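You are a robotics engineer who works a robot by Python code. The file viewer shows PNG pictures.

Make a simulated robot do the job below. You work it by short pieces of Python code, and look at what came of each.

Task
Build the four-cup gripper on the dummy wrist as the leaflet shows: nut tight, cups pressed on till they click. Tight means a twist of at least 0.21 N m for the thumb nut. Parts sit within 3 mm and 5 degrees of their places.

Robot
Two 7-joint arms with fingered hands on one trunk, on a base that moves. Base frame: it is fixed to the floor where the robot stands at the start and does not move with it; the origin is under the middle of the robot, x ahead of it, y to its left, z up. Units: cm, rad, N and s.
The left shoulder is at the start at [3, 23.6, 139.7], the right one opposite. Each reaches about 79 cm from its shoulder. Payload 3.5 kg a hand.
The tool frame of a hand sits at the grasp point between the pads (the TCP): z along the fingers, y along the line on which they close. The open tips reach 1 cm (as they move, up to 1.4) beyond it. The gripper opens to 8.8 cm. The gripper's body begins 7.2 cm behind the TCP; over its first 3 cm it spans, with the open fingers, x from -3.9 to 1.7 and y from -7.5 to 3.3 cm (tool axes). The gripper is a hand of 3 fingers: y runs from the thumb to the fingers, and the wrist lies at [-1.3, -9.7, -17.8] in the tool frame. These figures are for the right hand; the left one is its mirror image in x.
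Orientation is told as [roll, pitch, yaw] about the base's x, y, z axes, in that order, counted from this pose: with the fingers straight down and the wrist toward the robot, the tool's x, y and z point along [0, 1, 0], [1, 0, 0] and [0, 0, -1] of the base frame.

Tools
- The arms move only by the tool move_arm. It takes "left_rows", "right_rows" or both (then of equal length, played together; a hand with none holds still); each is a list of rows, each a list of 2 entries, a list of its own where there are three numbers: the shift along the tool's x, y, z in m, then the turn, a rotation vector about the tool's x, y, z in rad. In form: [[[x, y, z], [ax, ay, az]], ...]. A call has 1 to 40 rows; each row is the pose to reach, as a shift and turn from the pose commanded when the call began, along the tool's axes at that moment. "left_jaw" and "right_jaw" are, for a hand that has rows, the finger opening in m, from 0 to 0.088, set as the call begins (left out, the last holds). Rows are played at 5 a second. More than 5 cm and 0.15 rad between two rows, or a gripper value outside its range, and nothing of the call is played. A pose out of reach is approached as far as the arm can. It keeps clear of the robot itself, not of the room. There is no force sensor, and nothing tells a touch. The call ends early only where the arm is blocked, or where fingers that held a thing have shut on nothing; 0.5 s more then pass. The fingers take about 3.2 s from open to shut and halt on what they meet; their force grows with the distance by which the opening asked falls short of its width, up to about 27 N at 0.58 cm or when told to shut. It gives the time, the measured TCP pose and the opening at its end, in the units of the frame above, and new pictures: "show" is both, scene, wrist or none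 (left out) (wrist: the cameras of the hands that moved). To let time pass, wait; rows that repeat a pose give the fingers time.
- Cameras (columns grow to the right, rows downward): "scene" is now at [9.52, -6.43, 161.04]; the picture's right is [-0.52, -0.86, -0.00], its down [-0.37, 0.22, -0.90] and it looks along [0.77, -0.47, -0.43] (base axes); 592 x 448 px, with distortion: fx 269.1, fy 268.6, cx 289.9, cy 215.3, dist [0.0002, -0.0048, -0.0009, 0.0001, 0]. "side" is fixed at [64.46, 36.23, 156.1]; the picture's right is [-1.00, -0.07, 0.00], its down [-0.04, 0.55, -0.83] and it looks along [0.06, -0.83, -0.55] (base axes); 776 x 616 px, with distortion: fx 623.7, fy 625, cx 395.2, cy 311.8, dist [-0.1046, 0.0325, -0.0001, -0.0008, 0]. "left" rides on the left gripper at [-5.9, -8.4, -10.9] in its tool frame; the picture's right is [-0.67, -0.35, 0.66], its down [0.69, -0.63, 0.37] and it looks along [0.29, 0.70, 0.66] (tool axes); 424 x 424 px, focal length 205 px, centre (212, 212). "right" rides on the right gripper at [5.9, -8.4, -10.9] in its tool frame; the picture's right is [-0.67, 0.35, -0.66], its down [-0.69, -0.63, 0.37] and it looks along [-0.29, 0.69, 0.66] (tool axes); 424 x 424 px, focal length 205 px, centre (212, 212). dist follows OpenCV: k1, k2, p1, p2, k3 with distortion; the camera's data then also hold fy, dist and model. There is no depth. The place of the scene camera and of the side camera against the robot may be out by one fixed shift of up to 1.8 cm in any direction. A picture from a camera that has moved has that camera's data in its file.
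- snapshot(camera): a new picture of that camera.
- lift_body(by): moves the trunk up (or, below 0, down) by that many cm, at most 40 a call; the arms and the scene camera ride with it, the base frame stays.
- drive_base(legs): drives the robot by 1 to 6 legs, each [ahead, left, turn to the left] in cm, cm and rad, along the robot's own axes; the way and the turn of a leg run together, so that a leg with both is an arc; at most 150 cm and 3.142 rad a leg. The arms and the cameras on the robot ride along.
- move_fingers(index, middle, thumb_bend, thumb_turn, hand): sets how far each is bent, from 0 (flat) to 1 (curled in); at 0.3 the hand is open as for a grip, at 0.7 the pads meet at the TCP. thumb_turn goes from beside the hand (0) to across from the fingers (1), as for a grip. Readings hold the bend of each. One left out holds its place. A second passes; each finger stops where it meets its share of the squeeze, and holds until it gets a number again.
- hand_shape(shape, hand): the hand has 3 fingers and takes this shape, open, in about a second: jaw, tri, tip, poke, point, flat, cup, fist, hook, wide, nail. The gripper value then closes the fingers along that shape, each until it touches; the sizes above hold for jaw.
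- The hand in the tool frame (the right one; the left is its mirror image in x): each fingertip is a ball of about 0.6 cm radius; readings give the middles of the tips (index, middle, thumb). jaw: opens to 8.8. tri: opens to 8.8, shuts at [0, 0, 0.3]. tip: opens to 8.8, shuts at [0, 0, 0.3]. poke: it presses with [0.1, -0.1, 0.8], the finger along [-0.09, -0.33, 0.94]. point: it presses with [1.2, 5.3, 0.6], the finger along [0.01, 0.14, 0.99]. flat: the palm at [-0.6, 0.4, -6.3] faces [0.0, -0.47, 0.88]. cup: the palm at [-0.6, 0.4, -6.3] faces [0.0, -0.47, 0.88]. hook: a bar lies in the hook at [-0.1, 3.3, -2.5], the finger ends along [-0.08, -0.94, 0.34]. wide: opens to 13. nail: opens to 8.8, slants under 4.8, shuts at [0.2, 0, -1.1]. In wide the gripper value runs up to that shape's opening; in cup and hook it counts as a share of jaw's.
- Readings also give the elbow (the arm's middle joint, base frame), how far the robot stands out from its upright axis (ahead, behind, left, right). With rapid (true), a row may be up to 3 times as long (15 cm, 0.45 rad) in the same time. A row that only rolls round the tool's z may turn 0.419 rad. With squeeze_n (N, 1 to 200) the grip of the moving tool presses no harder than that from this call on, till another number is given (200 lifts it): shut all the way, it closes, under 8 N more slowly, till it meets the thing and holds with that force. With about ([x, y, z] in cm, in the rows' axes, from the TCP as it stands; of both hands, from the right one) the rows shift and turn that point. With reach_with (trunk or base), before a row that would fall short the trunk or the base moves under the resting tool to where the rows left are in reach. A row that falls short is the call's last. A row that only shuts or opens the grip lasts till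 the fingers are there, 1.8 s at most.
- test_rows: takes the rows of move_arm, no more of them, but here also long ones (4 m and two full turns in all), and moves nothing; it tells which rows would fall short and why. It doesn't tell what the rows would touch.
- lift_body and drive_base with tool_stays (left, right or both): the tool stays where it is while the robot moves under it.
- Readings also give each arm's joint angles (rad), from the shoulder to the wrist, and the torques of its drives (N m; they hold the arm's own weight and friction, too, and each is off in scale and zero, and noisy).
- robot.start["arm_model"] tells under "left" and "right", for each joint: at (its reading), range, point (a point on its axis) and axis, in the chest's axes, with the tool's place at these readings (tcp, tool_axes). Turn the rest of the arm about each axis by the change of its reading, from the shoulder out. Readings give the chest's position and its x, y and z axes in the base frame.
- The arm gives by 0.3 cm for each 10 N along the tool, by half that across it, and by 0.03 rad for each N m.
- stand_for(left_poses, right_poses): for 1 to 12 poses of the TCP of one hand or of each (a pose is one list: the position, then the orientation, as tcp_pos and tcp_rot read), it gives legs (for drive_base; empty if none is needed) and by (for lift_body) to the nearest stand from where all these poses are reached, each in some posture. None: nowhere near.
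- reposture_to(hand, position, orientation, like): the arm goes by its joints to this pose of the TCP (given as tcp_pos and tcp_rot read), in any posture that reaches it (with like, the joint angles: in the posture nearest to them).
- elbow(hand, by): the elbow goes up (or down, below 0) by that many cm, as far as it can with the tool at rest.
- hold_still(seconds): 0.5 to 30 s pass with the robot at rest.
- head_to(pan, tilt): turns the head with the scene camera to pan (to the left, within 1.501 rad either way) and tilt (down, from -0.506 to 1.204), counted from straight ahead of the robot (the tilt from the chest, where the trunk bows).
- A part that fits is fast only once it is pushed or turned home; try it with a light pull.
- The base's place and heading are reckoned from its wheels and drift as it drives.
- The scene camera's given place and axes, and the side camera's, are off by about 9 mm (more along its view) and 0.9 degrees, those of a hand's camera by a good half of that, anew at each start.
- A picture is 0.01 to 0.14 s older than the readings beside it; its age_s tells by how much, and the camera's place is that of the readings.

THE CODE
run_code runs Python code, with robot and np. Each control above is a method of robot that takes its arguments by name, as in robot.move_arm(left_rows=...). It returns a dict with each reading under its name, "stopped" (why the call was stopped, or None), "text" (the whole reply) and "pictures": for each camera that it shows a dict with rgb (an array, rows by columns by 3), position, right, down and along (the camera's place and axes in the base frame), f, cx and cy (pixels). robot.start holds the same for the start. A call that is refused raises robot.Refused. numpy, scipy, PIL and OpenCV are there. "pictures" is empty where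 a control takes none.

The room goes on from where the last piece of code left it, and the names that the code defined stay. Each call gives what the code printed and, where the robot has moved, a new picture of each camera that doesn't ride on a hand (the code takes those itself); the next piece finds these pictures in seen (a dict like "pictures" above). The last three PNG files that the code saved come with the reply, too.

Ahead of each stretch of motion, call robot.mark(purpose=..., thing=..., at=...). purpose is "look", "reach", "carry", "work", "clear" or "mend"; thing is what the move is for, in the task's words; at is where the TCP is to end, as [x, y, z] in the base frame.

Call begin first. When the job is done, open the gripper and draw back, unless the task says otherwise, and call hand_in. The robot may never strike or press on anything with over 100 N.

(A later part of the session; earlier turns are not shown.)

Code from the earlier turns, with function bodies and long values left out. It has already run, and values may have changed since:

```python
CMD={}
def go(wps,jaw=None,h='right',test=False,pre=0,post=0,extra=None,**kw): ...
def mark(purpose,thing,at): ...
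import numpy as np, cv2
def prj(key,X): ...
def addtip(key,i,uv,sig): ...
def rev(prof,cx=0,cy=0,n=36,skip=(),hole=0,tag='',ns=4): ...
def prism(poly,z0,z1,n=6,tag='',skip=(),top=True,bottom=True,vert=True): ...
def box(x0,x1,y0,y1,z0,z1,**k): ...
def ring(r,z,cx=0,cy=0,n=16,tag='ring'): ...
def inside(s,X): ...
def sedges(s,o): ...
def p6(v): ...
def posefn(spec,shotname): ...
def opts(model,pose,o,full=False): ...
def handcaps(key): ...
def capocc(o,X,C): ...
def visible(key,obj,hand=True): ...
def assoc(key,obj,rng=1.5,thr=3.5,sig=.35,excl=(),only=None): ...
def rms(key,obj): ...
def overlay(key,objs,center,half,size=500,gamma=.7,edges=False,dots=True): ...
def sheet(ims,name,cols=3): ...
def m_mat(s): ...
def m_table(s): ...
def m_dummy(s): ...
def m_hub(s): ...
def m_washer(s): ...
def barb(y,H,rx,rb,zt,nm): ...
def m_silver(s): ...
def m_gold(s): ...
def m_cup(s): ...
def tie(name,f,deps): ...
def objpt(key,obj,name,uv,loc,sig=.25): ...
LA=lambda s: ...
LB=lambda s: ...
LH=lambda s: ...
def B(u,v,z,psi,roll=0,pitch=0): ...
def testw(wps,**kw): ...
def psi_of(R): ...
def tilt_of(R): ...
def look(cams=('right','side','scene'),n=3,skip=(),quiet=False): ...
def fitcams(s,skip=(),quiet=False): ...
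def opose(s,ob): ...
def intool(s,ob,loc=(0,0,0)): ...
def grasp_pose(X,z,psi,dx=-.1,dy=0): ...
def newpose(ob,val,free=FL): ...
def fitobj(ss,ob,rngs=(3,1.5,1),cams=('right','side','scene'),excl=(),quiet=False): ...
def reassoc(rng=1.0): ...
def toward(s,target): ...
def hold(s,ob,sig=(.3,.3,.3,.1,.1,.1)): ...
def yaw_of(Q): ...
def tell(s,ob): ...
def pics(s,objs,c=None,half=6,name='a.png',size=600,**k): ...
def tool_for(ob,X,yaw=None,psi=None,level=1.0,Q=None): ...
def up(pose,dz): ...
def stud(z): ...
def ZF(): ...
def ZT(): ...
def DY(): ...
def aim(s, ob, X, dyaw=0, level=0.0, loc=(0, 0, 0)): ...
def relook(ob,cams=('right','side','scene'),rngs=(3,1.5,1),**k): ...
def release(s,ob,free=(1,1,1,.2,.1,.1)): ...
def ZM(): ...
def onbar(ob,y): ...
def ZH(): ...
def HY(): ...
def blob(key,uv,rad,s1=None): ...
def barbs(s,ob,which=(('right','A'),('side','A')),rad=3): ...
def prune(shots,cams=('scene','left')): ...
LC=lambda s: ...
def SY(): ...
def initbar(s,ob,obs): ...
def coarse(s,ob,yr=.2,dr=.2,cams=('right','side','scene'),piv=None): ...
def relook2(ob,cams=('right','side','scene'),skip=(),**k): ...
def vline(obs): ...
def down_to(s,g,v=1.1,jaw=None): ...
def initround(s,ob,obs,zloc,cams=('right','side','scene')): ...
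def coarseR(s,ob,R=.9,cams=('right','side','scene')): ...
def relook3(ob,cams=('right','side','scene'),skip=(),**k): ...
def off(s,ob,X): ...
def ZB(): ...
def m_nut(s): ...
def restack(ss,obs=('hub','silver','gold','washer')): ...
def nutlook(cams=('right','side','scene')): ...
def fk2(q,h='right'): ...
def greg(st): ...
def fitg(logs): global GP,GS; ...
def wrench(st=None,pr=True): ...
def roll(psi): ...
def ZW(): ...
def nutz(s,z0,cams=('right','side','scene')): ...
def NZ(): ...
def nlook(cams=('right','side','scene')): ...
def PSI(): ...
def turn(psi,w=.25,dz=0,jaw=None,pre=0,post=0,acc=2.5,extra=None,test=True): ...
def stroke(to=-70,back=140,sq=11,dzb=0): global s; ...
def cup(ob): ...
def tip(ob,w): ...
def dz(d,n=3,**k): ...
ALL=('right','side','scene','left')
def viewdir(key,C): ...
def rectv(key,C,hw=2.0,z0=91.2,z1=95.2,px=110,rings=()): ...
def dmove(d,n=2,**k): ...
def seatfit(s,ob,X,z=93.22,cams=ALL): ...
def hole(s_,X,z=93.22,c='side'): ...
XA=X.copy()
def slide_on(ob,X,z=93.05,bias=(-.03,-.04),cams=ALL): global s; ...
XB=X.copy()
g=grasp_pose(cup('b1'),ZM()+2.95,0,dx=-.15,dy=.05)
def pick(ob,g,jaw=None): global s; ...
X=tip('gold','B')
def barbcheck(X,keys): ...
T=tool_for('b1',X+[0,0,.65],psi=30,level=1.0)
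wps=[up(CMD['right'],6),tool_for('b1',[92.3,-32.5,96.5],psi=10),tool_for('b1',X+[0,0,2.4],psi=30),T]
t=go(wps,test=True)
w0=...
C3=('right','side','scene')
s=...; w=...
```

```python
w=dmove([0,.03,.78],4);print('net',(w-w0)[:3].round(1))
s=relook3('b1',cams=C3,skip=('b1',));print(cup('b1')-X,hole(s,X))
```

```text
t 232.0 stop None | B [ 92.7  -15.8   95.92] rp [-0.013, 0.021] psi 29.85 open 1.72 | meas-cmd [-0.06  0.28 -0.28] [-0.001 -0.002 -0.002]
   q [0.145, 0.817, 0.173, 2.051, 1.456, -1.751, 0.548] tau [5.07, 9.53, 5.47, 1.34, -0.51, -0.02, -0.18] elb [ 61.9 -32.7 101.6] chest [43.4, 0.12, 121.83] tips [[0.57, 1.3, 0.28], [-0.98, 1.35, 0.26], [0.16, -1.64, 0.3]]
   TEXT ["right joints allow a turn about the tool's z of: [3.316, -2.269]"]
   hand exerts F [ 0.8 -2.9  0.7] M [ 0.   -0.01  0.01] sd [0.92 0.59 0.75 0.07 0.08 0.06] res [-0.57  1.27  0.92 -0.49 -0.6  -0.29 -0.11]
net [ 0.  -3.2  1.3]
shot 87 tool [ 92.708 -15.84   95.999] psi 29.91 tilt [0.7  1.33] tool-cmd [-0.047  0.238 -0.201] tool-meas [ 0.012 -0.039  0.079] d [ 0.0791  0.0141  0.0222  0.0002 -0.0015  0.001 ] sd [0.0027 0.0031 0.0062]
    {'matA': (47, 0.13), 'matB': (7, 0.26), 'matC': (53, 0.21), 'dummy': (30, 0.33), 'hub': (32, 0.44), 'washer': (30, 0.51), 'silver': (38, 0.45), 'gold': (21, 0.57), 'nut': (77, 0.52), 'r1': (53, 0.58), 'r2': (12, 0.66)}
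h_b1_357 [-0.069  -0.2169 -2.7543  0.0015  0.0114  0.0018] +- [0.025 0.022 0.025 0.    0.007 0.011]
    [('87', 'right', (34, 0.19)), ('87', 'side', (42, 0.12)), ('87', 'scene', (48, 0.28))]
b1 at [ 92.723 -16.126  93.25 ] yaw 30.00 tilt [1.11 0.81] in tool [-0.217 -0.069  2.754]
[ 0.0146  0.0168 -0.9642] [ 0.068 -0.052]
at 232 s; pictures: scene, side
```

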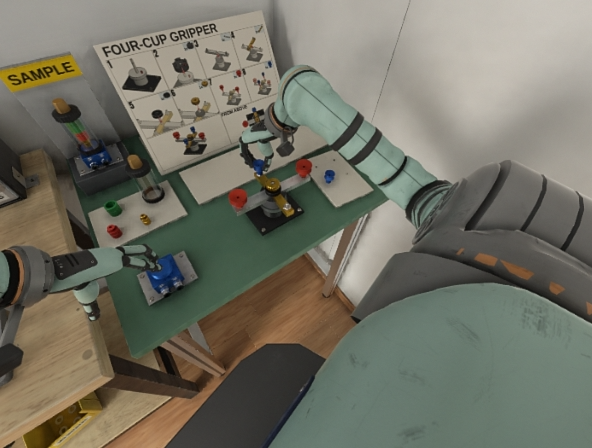

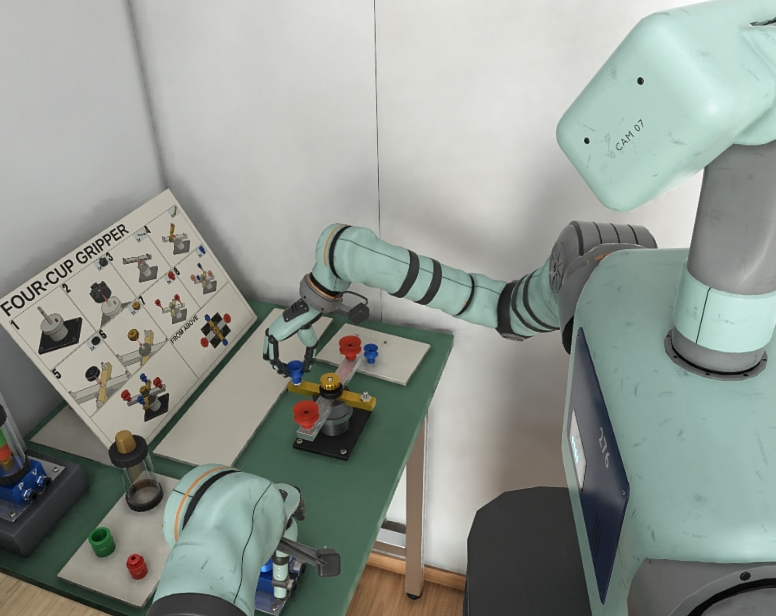

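```python
w=dmove([0,.14,.06],1);print('net',(w-w0)[:3].round(1))
s=relook3('b1',cams=C3,skip=('b1',));print(cup('b1')-X,hole(s,X))
sheet([rectv((s_,c),X,hw=2.4,z0=91.4,z1=97.8,px=70,rings=[(.67,93.25,'cyan'),(1.27,96.26,'cyan')]) for c in('side','right') for s_ in('85','86','87','88')],'a.png',4)
```

```text
t 232.5 stop None | B [ 92.69 -15.8   95.95] rp [-0.013, 0.021] psi 29.85 open 1.68 | meas-cmd [-0.07  0.14 -0.31] [-0.001 -0.002 -0.002]
   q [0.145, 0.817, 0.173, 2.054, 1.454, -1.752, 0.553] tau [6.29, 8.73, 5.86, 1.92, -0.43, 0.28, -0.11] elb [ 61.8 -32.9 102. ] chest [43.38, 0.09, 122.02] tips [[0.57, 1.3, 0.28], [-0.98, 1.35, 0.26], [0.16, -1.64, 0.3]]
   TEXT ["right joints allow a turn about the tool's z of: [1.222, -2.269]"]
   hand exerts F [ 1.6 -1.7  2.2] M [-0.02 -0.02 -0.03] sd [0.92 0.59 0.75 0.07 0.08 0.06] res [ 0.66  0.49  1.31  0.11 -0.52  0.01 -0.04]
net [ 0.8 -1.9  2.9]
shot 88 tool [ 92.702 -15.842  96.05 ] psi 29.87 tilt [0.73 1.39] tool-cmd [-0.054  0.095 -0.21 ] tool-meas [ 0.015 -0.04   0.1  ] d [ 0.0749  0.0119  0.0425 -0.0006 -0.0009  0.0009] sd [0.0027 0.0031 0.0061]
    {'matA': (47, 0.15), 'matB': (7, 0.34), 'matC': (53, 0.21), 'dummy': (32, 0.31), 'hub': (34, 0.42), 'washer': (30, 0.74), 'silver': (38, 0.34), 'gold': (19, 0.44), 'nut': (79, 0.47), 'r1': (53, 0.55), 'r2': (11, 0.62)}
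h_b1_360 [-0.0537 -0.2359 -2.7972  0.0015 -0.0105 -0.0078] +- [0.025 0.022 0.025 0.    0.008 0.011]
    [('88', 'right', (34, 0.17)), ('88', 'side', (43, 0.11)), ('88', 'scene', (47, 0.3))]
b1 at [ 92.737 -16.142  93.259] yaw 29.96 tilt [0.04 1.69] in tool [-0.236 -0.054  2.797]
[ 0.0287  0.0011 -0.9556] [ 0.068 -0.052]
at 232 s; pictures: scene, side, a.png
```

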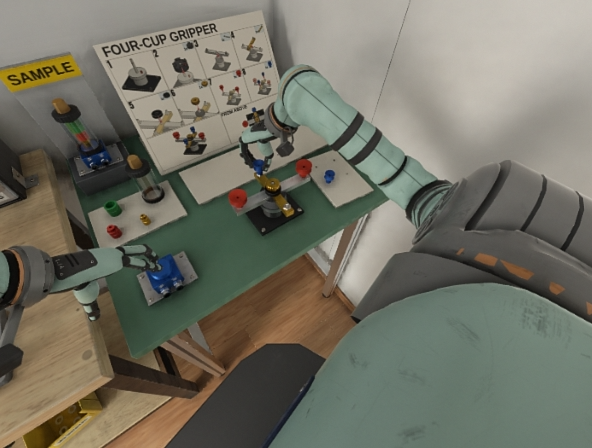

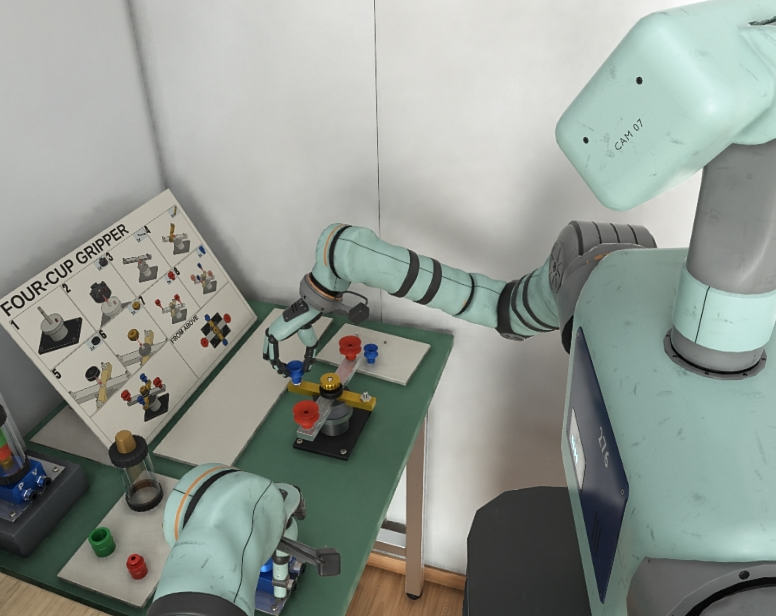

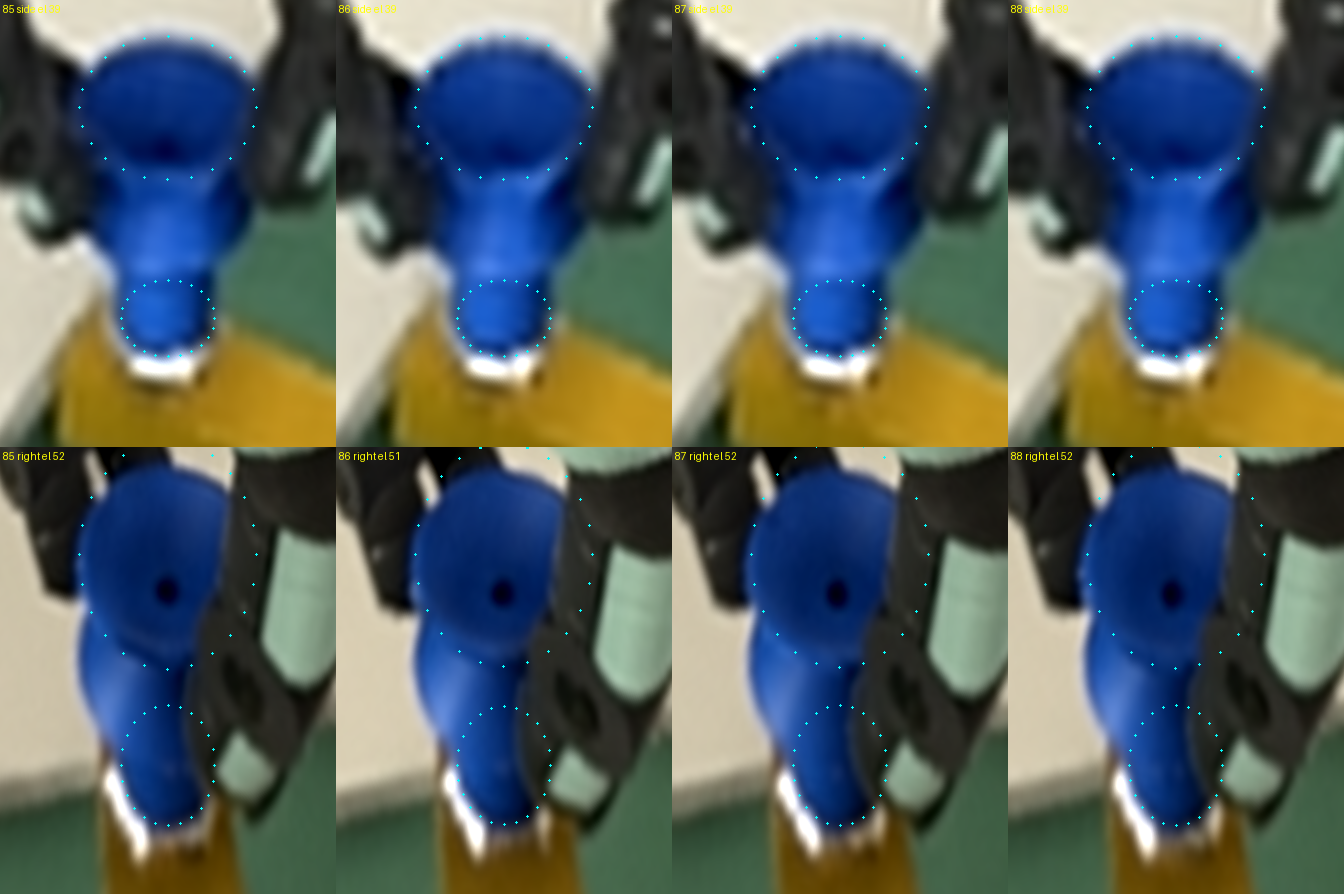

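```python
XC=X.copy()
mark('clear','blue cup',CMD['right'][0])
go([],jaw=3.5,pre=1)
release(s,'b1')
g=grasp_pose(cup('b2'),ZM()+2.9,10,dx=-.15,dy=.05)
wps=[up(CMD['right'],3.0),B(87.6,-31.5,99.0,13),up(g,4.0)]
t=go(wps,test=True)
if 'every row' in t:
    mark('reach','blue cup',g[0])
    go(wps)
    s=look();print(hole(s,XA),hole(s,XB),hole(s,XC));tell(s,'b2');pics(s,['r2','b1','b2'],cup('b2')+[0,2,4],8,'a.png',500)
```

```text
t 233.8 stop None | B [ 92.74 -15.98  96.02] rp [-0.013, 0.021] psi 29.85 open 3.26 | meas-cmd [-0.02 -0.04 -0.24] [-0.001 -0.002 -0.002]
   q [0.147, 0.819, 0.173, 2.054, 1.457, -1.754, 0.552] tau [5.47, 8.07, 4.57, 1.94, 0.08, 0.31, -0.06] elb [ 61.8 -32.9 102. ] chest [43.39, 0.08, 122.03] tips [[0.49, 2.26, 0.41], [-1.01, 2.35, 0.34], [0.01, -2.45, 0.31]]
   TEXT ["right joints allow a turn about the tool's z of: [1.222, -2.269]"]
9 rows: every row is in reach
right fingertips at the last pose, as now bent (base frame): [[79.0, -51.5, 92.1], [78.9, -53.0, 92.2], [74.3, -51.7, 92.2]]
t 236.0 stop None | B [ 86.62 -32.65  92.42] rp [0.002, -0.005] psi 9.68 open 3.26 | meas-cmd [ 0.03  0.22 -0.16] [ 0.002 -0.005 -0.006]
   q [-0.213, 0.67, 0.632, 1.998, 1.414, -1.655, 0.33] tau [1.95, 9.52, 3.8, 2.36, 0.12, 0.23, -0.03] elb [ 50.5 -33.3  99.8] chest [43.35, 0.05, 121.98] tips [[0.49, 2.26, 0.41], [-0.92, 2.4, 0.36], [0.01, -2.45, 0.31]]
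   TEXT ["right joints allow a turn about the tool's z of: [3.491, -4.538]"]
shot 89 tool [ 86.633 -32.675  92.474] psi 9.86 tilt [-0.21 -0.01] tool-cmd [ 0.041  0.197 -0.111] tool-meas [ 0.016 -0.026  0.054] d [-0.0543 -0.0887  0.0449 -0.0011  0.0011  0.0008] sd [0.0066 0.0038 0.006 ]
    {'matA': (34, 0.1), 'matB': (32, 0.26), 'matT': (4, 0.79), 'dummy': (35, 0.44), 'hub': (29, 0.58), 'washer': (29, 0.32), 'silver': (23, 0.11), 'gold': (17, 0.2), 'nut': (25, 0.55), 'r2': (68, 0.29), 'b1': (46, 0.41), 'b2': (59, 0.26)}
[-0.024  0.031] [ 0.034 -0.033] [-0.018  0.001]
b2 at [ 86.667 -33.011  85.69 ] yaw 0.00 tilt [0. 0.] in tool [-0.333 -0.049  6.784]
at 236 s; pictures: scene, side, a.png
```

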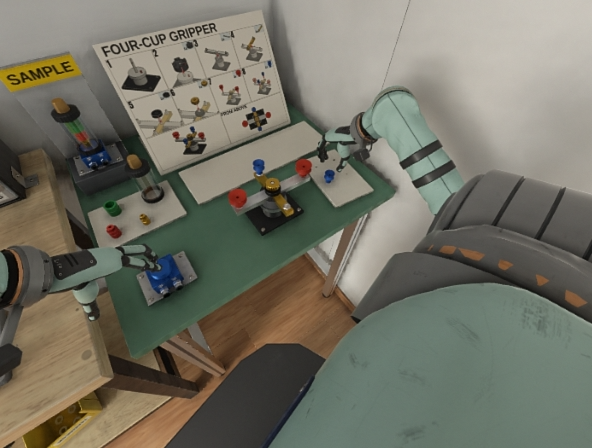

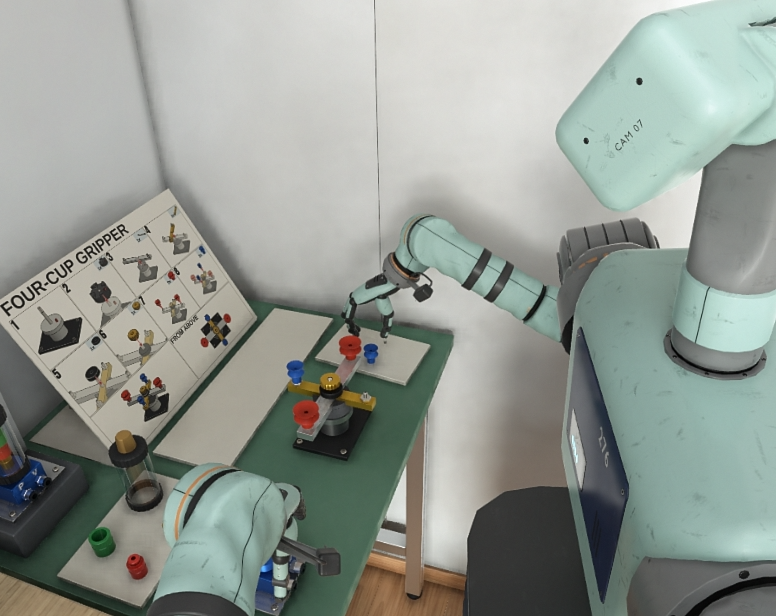

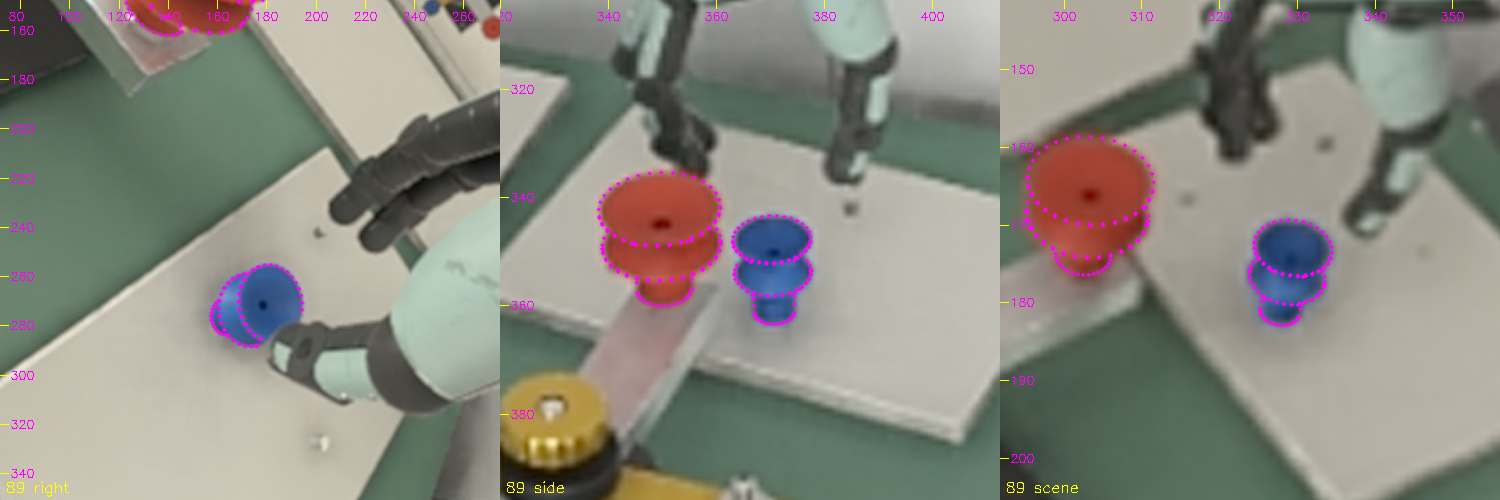

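```python
pick('b2',up(g,.05))
```

```text
t 237.4 stop None | B [ 86.51 -32.98  88.41] rp [-0.001, -0.002] psi 9.74 open 3.26 | meas-cmd [-0.04  0.09 -0.2 ] [-0.001 -0.002 -0.005]
   q [-0.206, 0.581, 0.607, 1.93, 1.323, -1.571, 0.201] tau [1.72, 8.66, 3.91, 2.96, 0.21, 0.23, -0.03] elb [ 49.9 -31.1  98.3] chest [43.39, 0.06, 121.96] tips [[0.49, 2.26, 0.41], [-0.92, 2.4, 0.36], [0.01, -2.45, 0.31]]
   TEXT ["right joints allow a turn about the tool's z of: [3.491, -4.363]"]
shot 90 tool [ 86.557 -32.915  88.548] psi 9.79 tilt [-0.11  0.09] tool-cmd [ 0.006  0.155 -0.067] tool-meas [0.046 0.068 0.138] d [-0.014   0.032   0.0151 -0.0021 -0.0003  0.0014] sd [0.006  0.0031 0.0045]
    {'matA': (22, 0.13), 'matB': (33, 0.23), 'matT': (5, 0.61), 'dummy': (40, 0.36), 'hub': (19, 0.43), 'silver': (23, 0.11), 'gold': (7, 0.13), 'r2': (66, 0.46), 'b2': (68, 0.3)}
(68, 0.3)
b2 at [ 86.667 -33.011  85.69 ] yaw 0.00 tilt [0. 0.] in tool [-0.109  0.087  2.859]
t 238.8 stop None | B [ 86.51 -32.97  88.44] rp [-0.001, -0.002] psi 9.74 open 1.73 | meas-cmd [-0.04  0.1  -0.17] [-0.001 -0.002 -0.005]
   q [-0.206, 0.581, 0.607, 1.932, 1.323, -1.573, 0.201] tau [1.92, 8.77, 3.91, 2.52, 0.15, 0.31, -0.08] elb [ 49.9 -31.1  98.3] chest [43.39, 0.06, 121.95] tips [[0.68, 1.59, 0.47], [-0.86, 1.59, 0.45], [0.0, -1.6, 0.24]]
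   TEXT ["right joints allow a turn about the tool's z of: [3.491, -4.363]"]
   hand exerts F [ 0.7 -0.2 -0.1] M [0.01 0.02 0.01] sd [0.97 0.48 0.75 0.07 0.08 0.07] res [ 0.62  0.18  0.09 -0.09 -0.03  0.01 -0.01]
shot 91 tool [ 86.577 -32.908  88.591] psi 9.89 tilt [-0.1   0.22] tool-cmd [ 0.026  0.161 -0.024] tool-meas [0.068 0.064 0.151] d [ 0.0036  0.0318  0.0227 -0.004   0.0002  0.0028] sd [0.0098 0.0037 0.0056]
    {'matA': (19, 0.12), 'matB': (31, 0.35), 'dummy': (39, 0.19), 'hub': (17, 0.46), 'silver': (24, 0.15), 'gold': (7, 0.16), 'r2': (68, 0.36)}
h_b2_368 [-0.0198 -0.0903 -2.8056 -0.1726 -0.0025  0.0453] +- [0.026 0.023 0.028 0.    0.008 0.011]
    [('91', 'right', (50, 0.16)), ('91', 'side', (49, 0.18)), ('91', 'scene', (55, 0.17))]
b2 at [ 86.578 -33.012  85.786] yaw -0.02 tilt [2.43 0.81] in tool [-0.09  -0.02   2.806]
at 239 s; pictures: scene, side, b.png, a.png
```

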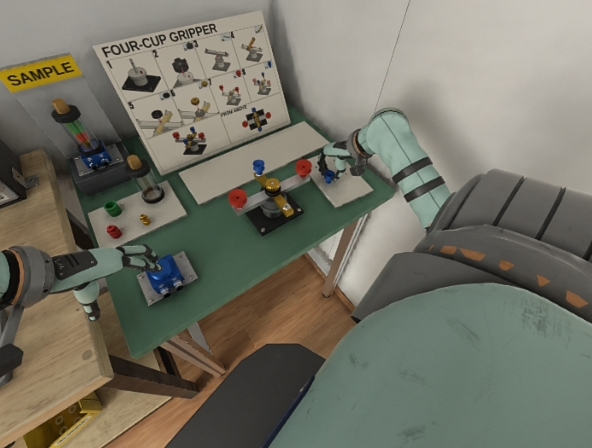

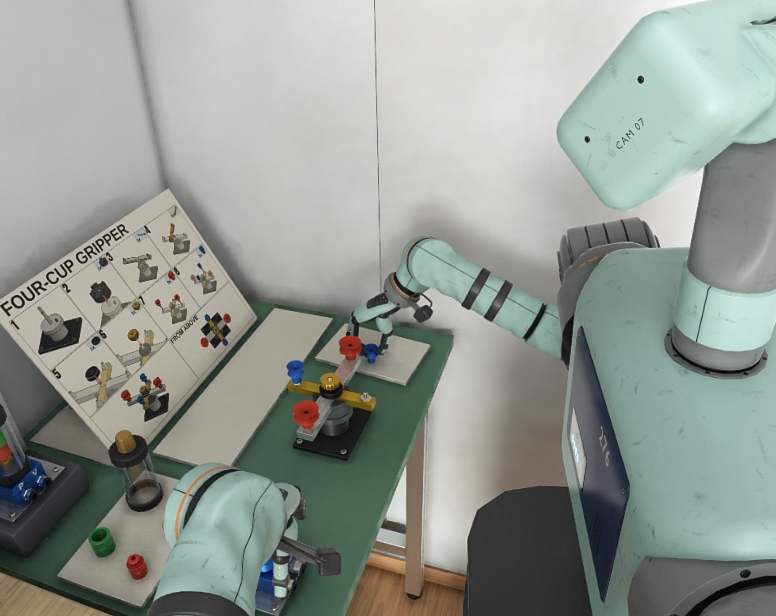

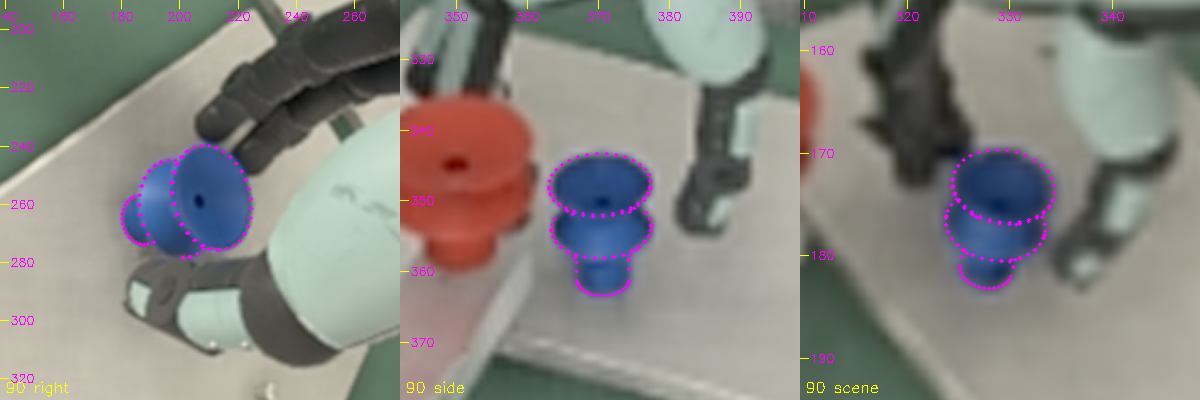

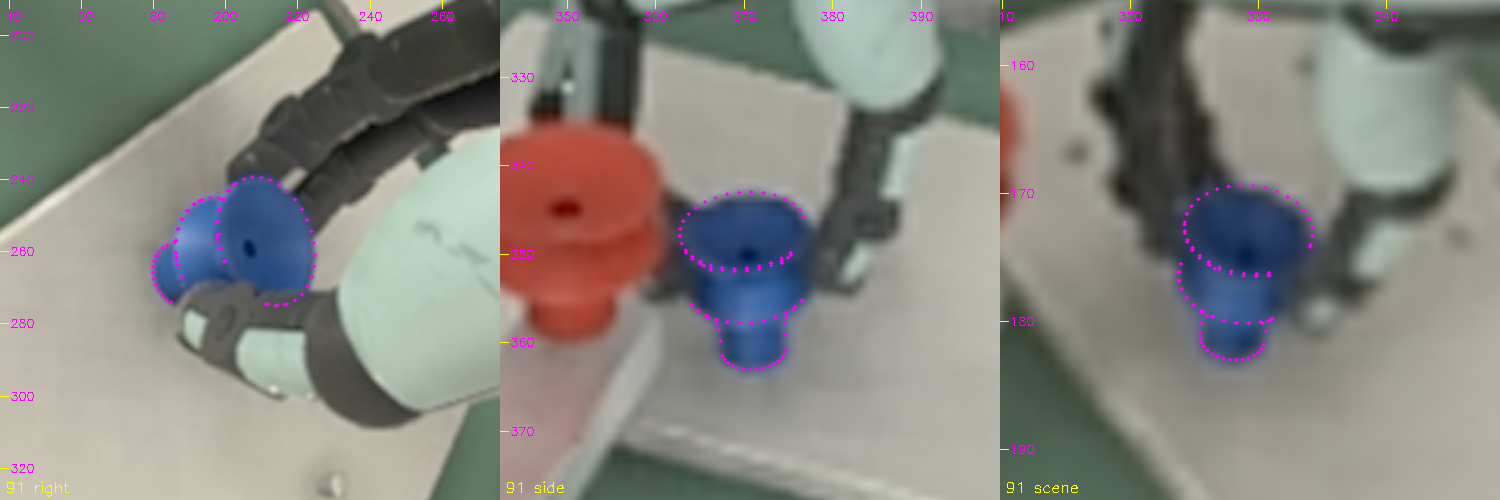

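```python
X=tip('gold','A');print(X)
barbcheck(X,[(s_,'right') for s_ in('58','59','77','78','80','84','85')]+[('89','side')])
T=tool_for('b2',X+[0,0,.7],psi=30,level=1.0)
wps=[up(CMD['right'],7),tool_for('b2',[83.6,-30.3,96.9],psi=17),tool_for('b2',X+[0,0,2.5],psi=30),T]
t=go(wps,test=True)
if 'every row' in t:
    mark('carry','blue cup',T[0]+[0,0,-1.5])
    go(wps);w0=wrench()
    s=relook3('b2',cams=ALL);print(cup('b2')-X)
    pics(s,['b2','gold'],X+[0,0,1],4,'a.png',600)
```

```text
[ 81.311  -15.743   94.2201]
('58', 'right') [193. 365.] [-0.52 -0.74] -36.2
('59', 'right') [149. 348.] [-0.24 -0.65] -34.5
('77', 'right') [ 72. 179.] [0.01 0.53] -32.4
('78', 'right') [ 73. 170.] [0.13 0.76] -32.4
('80', 'right') [ 74. 170.] [0.22 0.98] -35.6
('89', 'side') [365. 391.] [-0.23 -0.  ] -13.8
10 rows: every row is in reach
right fingertips at the last pose, as now bent (base frame): [[76.8, -32.9, 97.3], [77.2, -34.3, 97.3], [73.9, -34.4, 97.2]]
t 241.4 stop None | B [ 81.05 -15.59  97.63] rp [0.0, -0.046] psi 30.14 open 1.59 | meas-cmd [-0.13  0.13 -0.09] [-0.002 -0.001  0.002]
   q [-0.23, 0.744, 0.393, 2.487, 1.504, -1.754, 0.621] tau [0.97, 7.07, 3.85, 1.32, 0.11, 0.34, -0.06] elb [ 50.9 -34.2 101. ] chest [43.34, 0.15, 121.89] tips [[0.66, 1.5, 0.37], [-0.94, 1.46, 0.33], [0.0, -1.6, 0.24]]
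   TEXT ["right joints allow a turn about the tool's z of: [0.0, -4.538]"]
   hand exerts F [ 0.3  0.2 -0.5] M [0.03 0.01 0.  ] sd [0.93 0.71 0.9  0.07 0.08 0.07] res [-0.33  0.12  0.05 -0.2   0.04  0.07  0.02]
shot 92 tool [ 81.046 -15.498  97.632] psi 29.86 tilt [-2.33 -1.26] tool-cmd [-0.13   0.227 -0.092] tool-meas [-0.     0.096  0.002] d [ 0.0277 -0.0425 -0.1091 -0.0012  0.0006 -0.0034] sd [0.0082 0.0076 0.0098]
    {'matA': (32, 0.19), 'matB': (26, 0.19), 'matC': (42, 0.22), 'dummy': (51, 0.12), 'hub': (19, 0.26), 'washer': (4, 0.35), 'silver': (25, 0.21), 'gold': (17, 0.27), 'nut': (13, 0.43), 'r1': (71, 0.34), 'r2': (41, 0.21), 'b1': (6, 0.39)}
h_b2_372 [ 0.0933 -0.0642 -2.7418 -0.1726 -0.0012 -0.0042] +- [0.02  0.02  0.019 0.    0.007 0.009]
    [('92', 'right', (49, 0.21)), ('92', 'side', (50, 0.21)), ('92', 'scene', (54, 0.25)), ('92', 'left', (42, 0.33))]
b2 at [ 81.271 -15.447  94.898] yaw 19.96 tilt [-2.57 -1.32] in tool [-0.064  0.093  2.742]
[-0.0402  0.2964  0.6776]
at 241 s; pictures: scene, side, a.png
```

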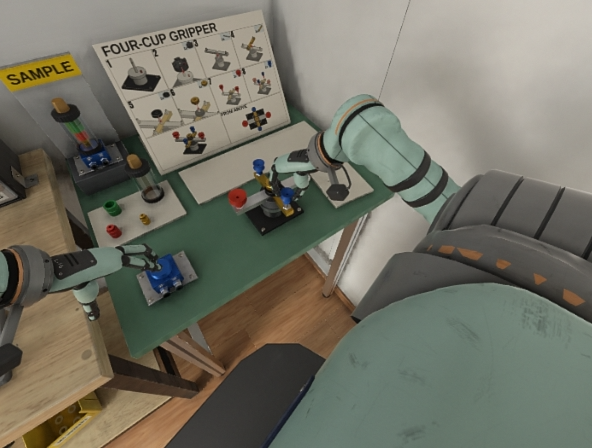

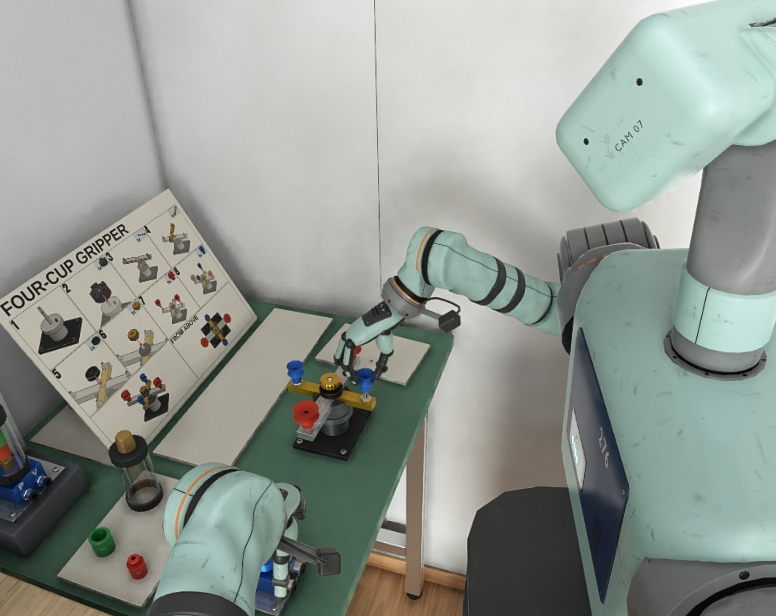

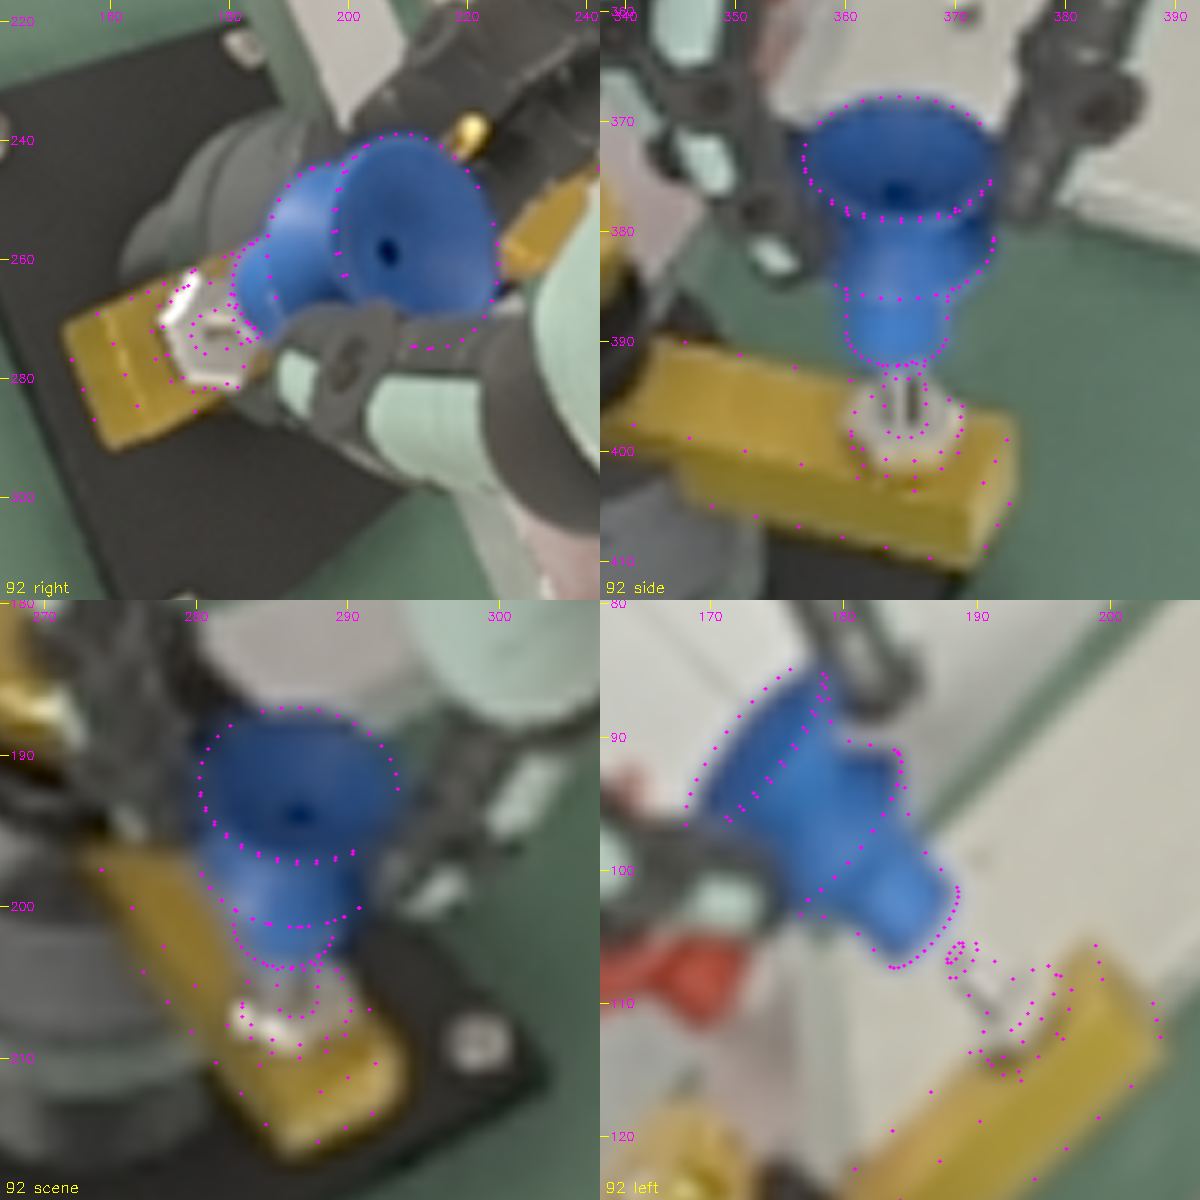

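```python
T=aim(s,'b2',X+[.02,.03,.3],level=.9)
t=go([T,up(T,-2)],v=.5,test=True)
if 'every row' in t:
    go([T],nrows=2);w1=wrench();w0=(w0+w1)/2
    s=relook3('b2',cams=ALL,skip=('b2','nut','b1'));print(cup('b2')-X)
    pics(s,['b2','gold'],X+[0,0,1],4,'a.png',500)
```

```text
7 rows: every row is in reach
right fingertips at the last pose, as now bent (base frame): [[76.8, -33.1, 94.8], [77.3, -34.7, 94.9], [74.0, -34.6, 94.9]]
t 242.2 stop None | B [ 81.41 -15.78  97.22] rp [0.002, -0.001] psi 29.68 open 1.71 | meas-cmd [ 0.06  0.15 -0.13] [-0.002 -0.002 -0.005]
   q [-0.206, 0.787, 0.367, 2.459, 1.524, -1.78, 0.667] tau [2.06, 7.4, 4.09, 1.38, 0.1, 0.34, -0.1] elb [ 51.7 -35.2 101.4] chest [43.36, 0.15, 121.89] tips [[0.58, 1.66, 0.43], [-0.94, 1.46, 0.33], [0.1, -1.64, 0.35]]
   TEXT ["right joints allow a turn about the tool's z of: [0.175, -4.712]"]
   hand exerts F [0.7 0.3 0.2] M [0.01 0.02 0.06] sd [0.92 0.69 0.91 0.07 0.08 0.07] res [ 0.45  0.17  0.1  -0.06  0.04  0.09 -0.02]
shot 93 tool [ 81.404 -15.804  97.225] psi 29.72 tilt [ 0.09 -0.03] tool-cmd [ 0.053  0.128 -0.128] tool-meas [-0.007 -0.02   0.005] d [-0.0704 -0.043   0.0261 -0.0028  0.0007  0.0003] sd [0.0078 0.0076 0.0096]
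    {'matA': (33, 0.2), 'matB': (25, 0.16), 'matC': (41, 0.23), 'dummy': (48, 0.12), 'hub': (20, 0.4), 'washer': (5, 0.5), 'silver': (23, 0.23), 'gold': (18, 0.46), 'r1': (72, 0.28), 'r2': (39, 0.19)}
h_b2_376 [ 0.0668 -0.0193 -2.7035 -0.1726  0.0015  0.0033] +- [0.021 0.019 0.018 0.    0.007 0.008]
    [('93', 'right', (50, 0.14)), ('93', 'side', (53, 0.23)), ('93', 'scene', (56, 0.2)), ('93', 'left', (47, 0.28))]
b2 at [ 81.467 -15.787  94.521] yaw 19.84 tilt [ 0.3  -0.01] in tool [-0.019  0.067  2.703]
[ 0.1563 -0.0435  0.301 ]
at 242 s; pictures: scene, side, a.png
```

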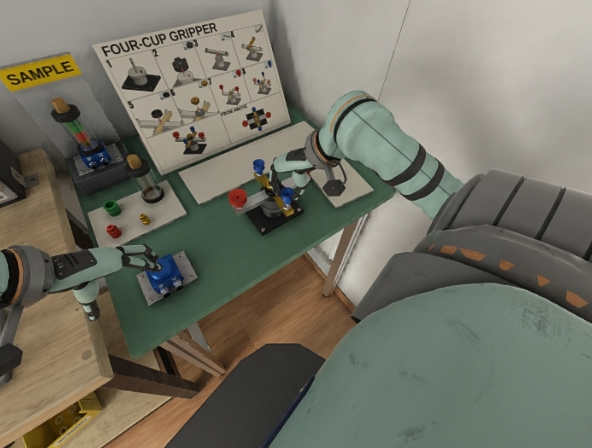

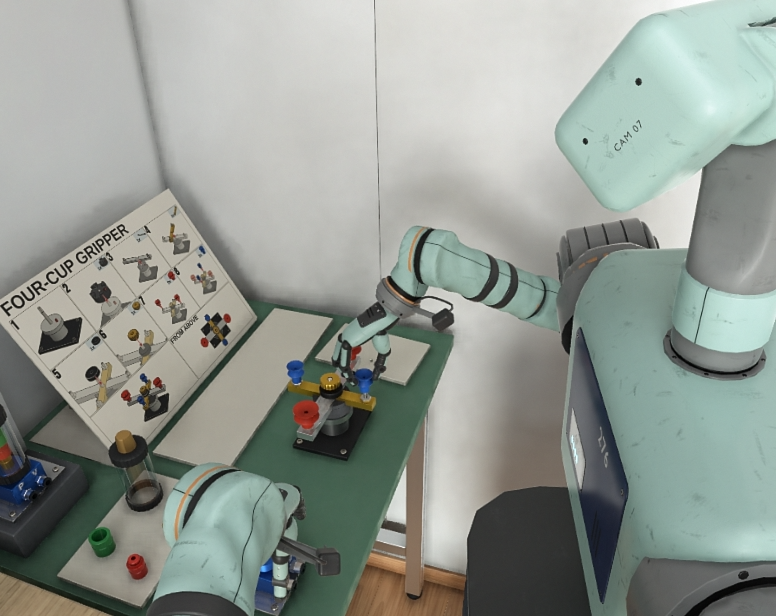

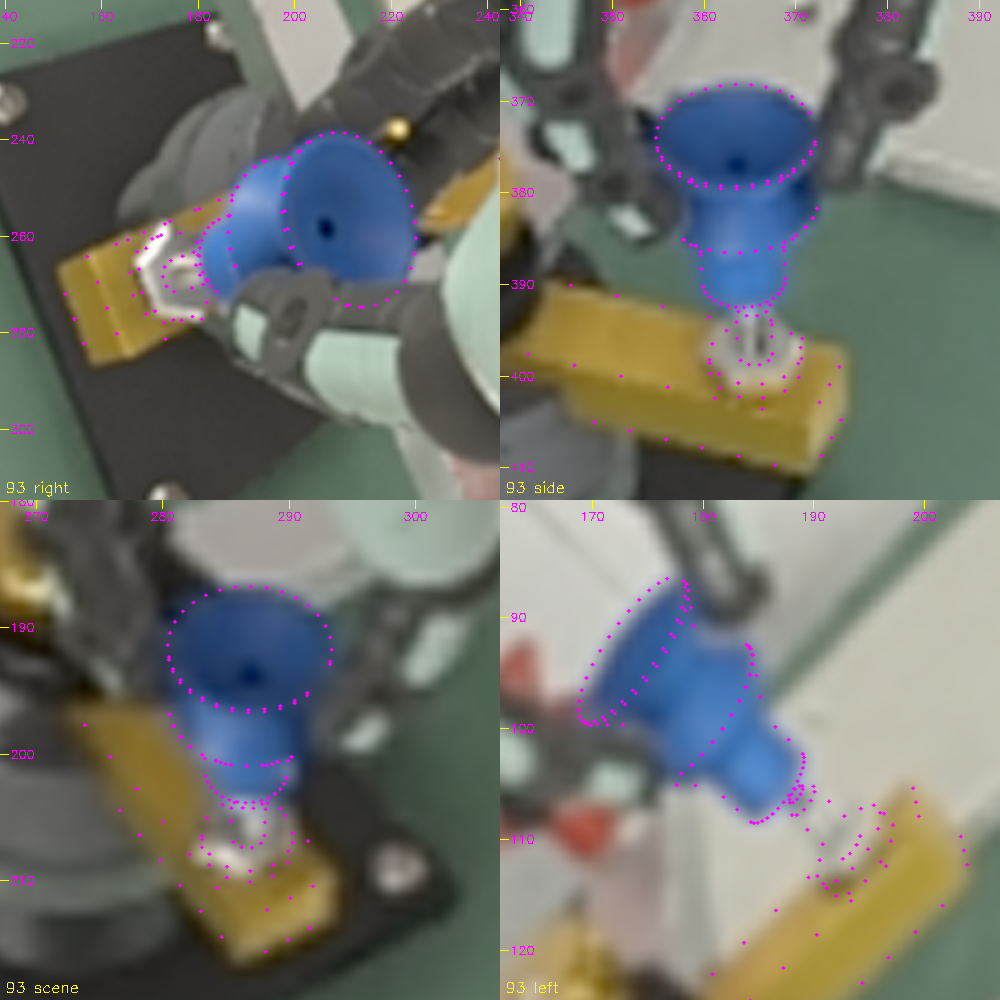

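```python
w=slide_on('b2',X,z=93.08,bias=(.02,0),cams=ALL)
if cup('b2')[2]<93.42:
    d=float(np.clip((11.5+(w-w0)[2])/17,.3,.7));print('press',d)
    lat=np.clip(-(w-w0)[:2]*.04,-.1,.1)
    w=dmove([*lat,-d],3,jaw=0,extra=dict(squeeze_n=13));print('net',(w-w0)[:3].round(1))
    s=relook3('b2',cams=ALL,skip=('b2','nut','b1'));print(cup('b2')-X,hole(s,X))
pics(s,['b2'],X,4,'a.png',500)
```

```text
t 243.6 stop None | B [ 81.28 -15.71  95.88] rp [0.002, -0.004] psi 29.79 open 1.84 | meas-cmd [ 0.07  0.18 -0.03] [-0.001 -0.002 -0.003]
   q [-0.227, 0.744, 0.346, 2.449, 1.471, -1.752, 0.614] tau [-0.1, 6.25, 3.22, 0.88, -0.11, -0.16, -0.15] elb [ 50.9 -34.4 100.6] chest [43.34, 0.19, 121.91] tips [[0.49, 1.56, 0.37], [-0.94, 1.46, 0.33], [0.1, -1.64, 0.35]]
   TEXT ["right joints allow a turn about the tool's z of: [0.175, -4.712]"]
   hand exerts F [-0.2 -0.8 -3.8] M [-0.01 -0.02  0.  ] sd [0.92 0.68 0.89 0.07 0.08 0.07] res [-1.52 -0.65 -0.63 -0.82 -0.18 -0.42 -0.07]
net [-0.6 -1.1 -3.6]
shot 94 tool [ 81.2   -15.698  95.987] psi 29.84 tilt [-0.09 -0.2 ] tool-cmd [-0.006  0.191  0.076] tool-meas [-0.081  0.015  0.107] d [-0.0876 -0.0761  0.0806 -0.0011 -0.0006  0.0004] sd [0.0077 0.0074 0.0085]
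    {'matA': (33, 0.18), 'matB': (25, 0.22), 'matC': (44, 0.24), 'dummy': (49, 0.09), 'hub': (15, 0.38), 'washer': (5, 0.76), 'silver': (27, 0.3), 'gold': (10, 0.49), 'nut': (12, 0.53), 'r1': (69, 0.27), 'r2': (50, 0.17), 'b1': (4, 0.23)}
h_b2_380 [ 0.1042 -0.1159 -2.7069 -0.1726 -0.0219  0.0175] +- [0.021 0.019 0.02  0.    0.007 0.008]
    [('94', 'right', (44, 0.24)), ('94', 'side', (52, 0.25)), ('94', 'scene', (53, 0.2)), ('94', 'left', (48, 0.38))]
b2 at [ 81.352 -15.737  93.281] yaw 19.95 tilt [0.15 1.39] in tool [-0.116  0.104  2.707]
[ 0.0412  0.0061 -0.9394] [-0.104 -0.07 ]
press 0.4634272834242192
t 244.3 stop None | B [ 81.2  -15.7   95.72] rp [0.001, -0.006] psi 29.79 open 1.84 | meas-cmd [-0.04  0.14  0.27] [-0.001 -0.004 -0.004]
   q [-0.223, 0.74, 0.339, 2.445, 1.461, -1.749, 0.613] tau [-1.09, 5.69, 0.28, -0.24, 0.54, -0.55, -0.1] elb [ 51.  -34.1 100.5] chest [43.24, 0.15, 121.9] tips [[0.64, 1.49, 0.31], [-0.91, 1.48, 0.34], [0.1, -1.64, 0.35]]
   TEXT ["right joints allow a turn about the tool's z of: [0.175, -4.887]"]
   hand exerts F [ -1.3   2.  -12.3] M [-0.01  0.02  0.01] sd [0.92 0.68 0.88 0.07 0.08 0.07] res [-2.56 -1.17 -3.5  -2.01  0.46 -0.81 -0.02]
net [ -1.8   1.8 -12.1]
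shot 95 tool [ 81.258 -15.665  95.855] psi 29.74 tilt [-0.19 -0.2 ] tool-cmd [0.026 0.181 0.407] tool-meas [0.063 0.036 0.135] d [-0.0741 -0.1543  0.0087 -0.0011 -0.0013  0.0017] sd [0.0078 0.0074 0.0085]
    {'matA': (33, 0.13), 'matB': (24, 0.16), 'matC': (45, 0.29), 'dummy': (50, 0.08), 'hub': (12, 0.44), 'washer': (5, 0.49), 'silver': (25, 0.27), 'gold': (10, 0.34), 'r1': (70, 0.23), 'r2': (53, 0.19)}
h_b2_384 [ 0.05   -0.0853 -2.5778 -0.1726 -0.0181  0.0126] +- [0.021 0.019 0.019 0.    0.007 0.009]
    [('95', 'right', (47, 0.2)), ('95', 'side', (54, 0.24)), ('95', 'scene', (55, 0.29)), ('95', 'left', (44, 0.44))]
b2 at [ 81.352 -15.705  93.277] yaw 19.84 tilt [-0.07  1.05] in tool [-0.085  0.05   2.578]
[ 0.0413  0.0375 -0.9432] [-0.075 -0.072]
at 244 s; pictures: scene, side, a.png
```

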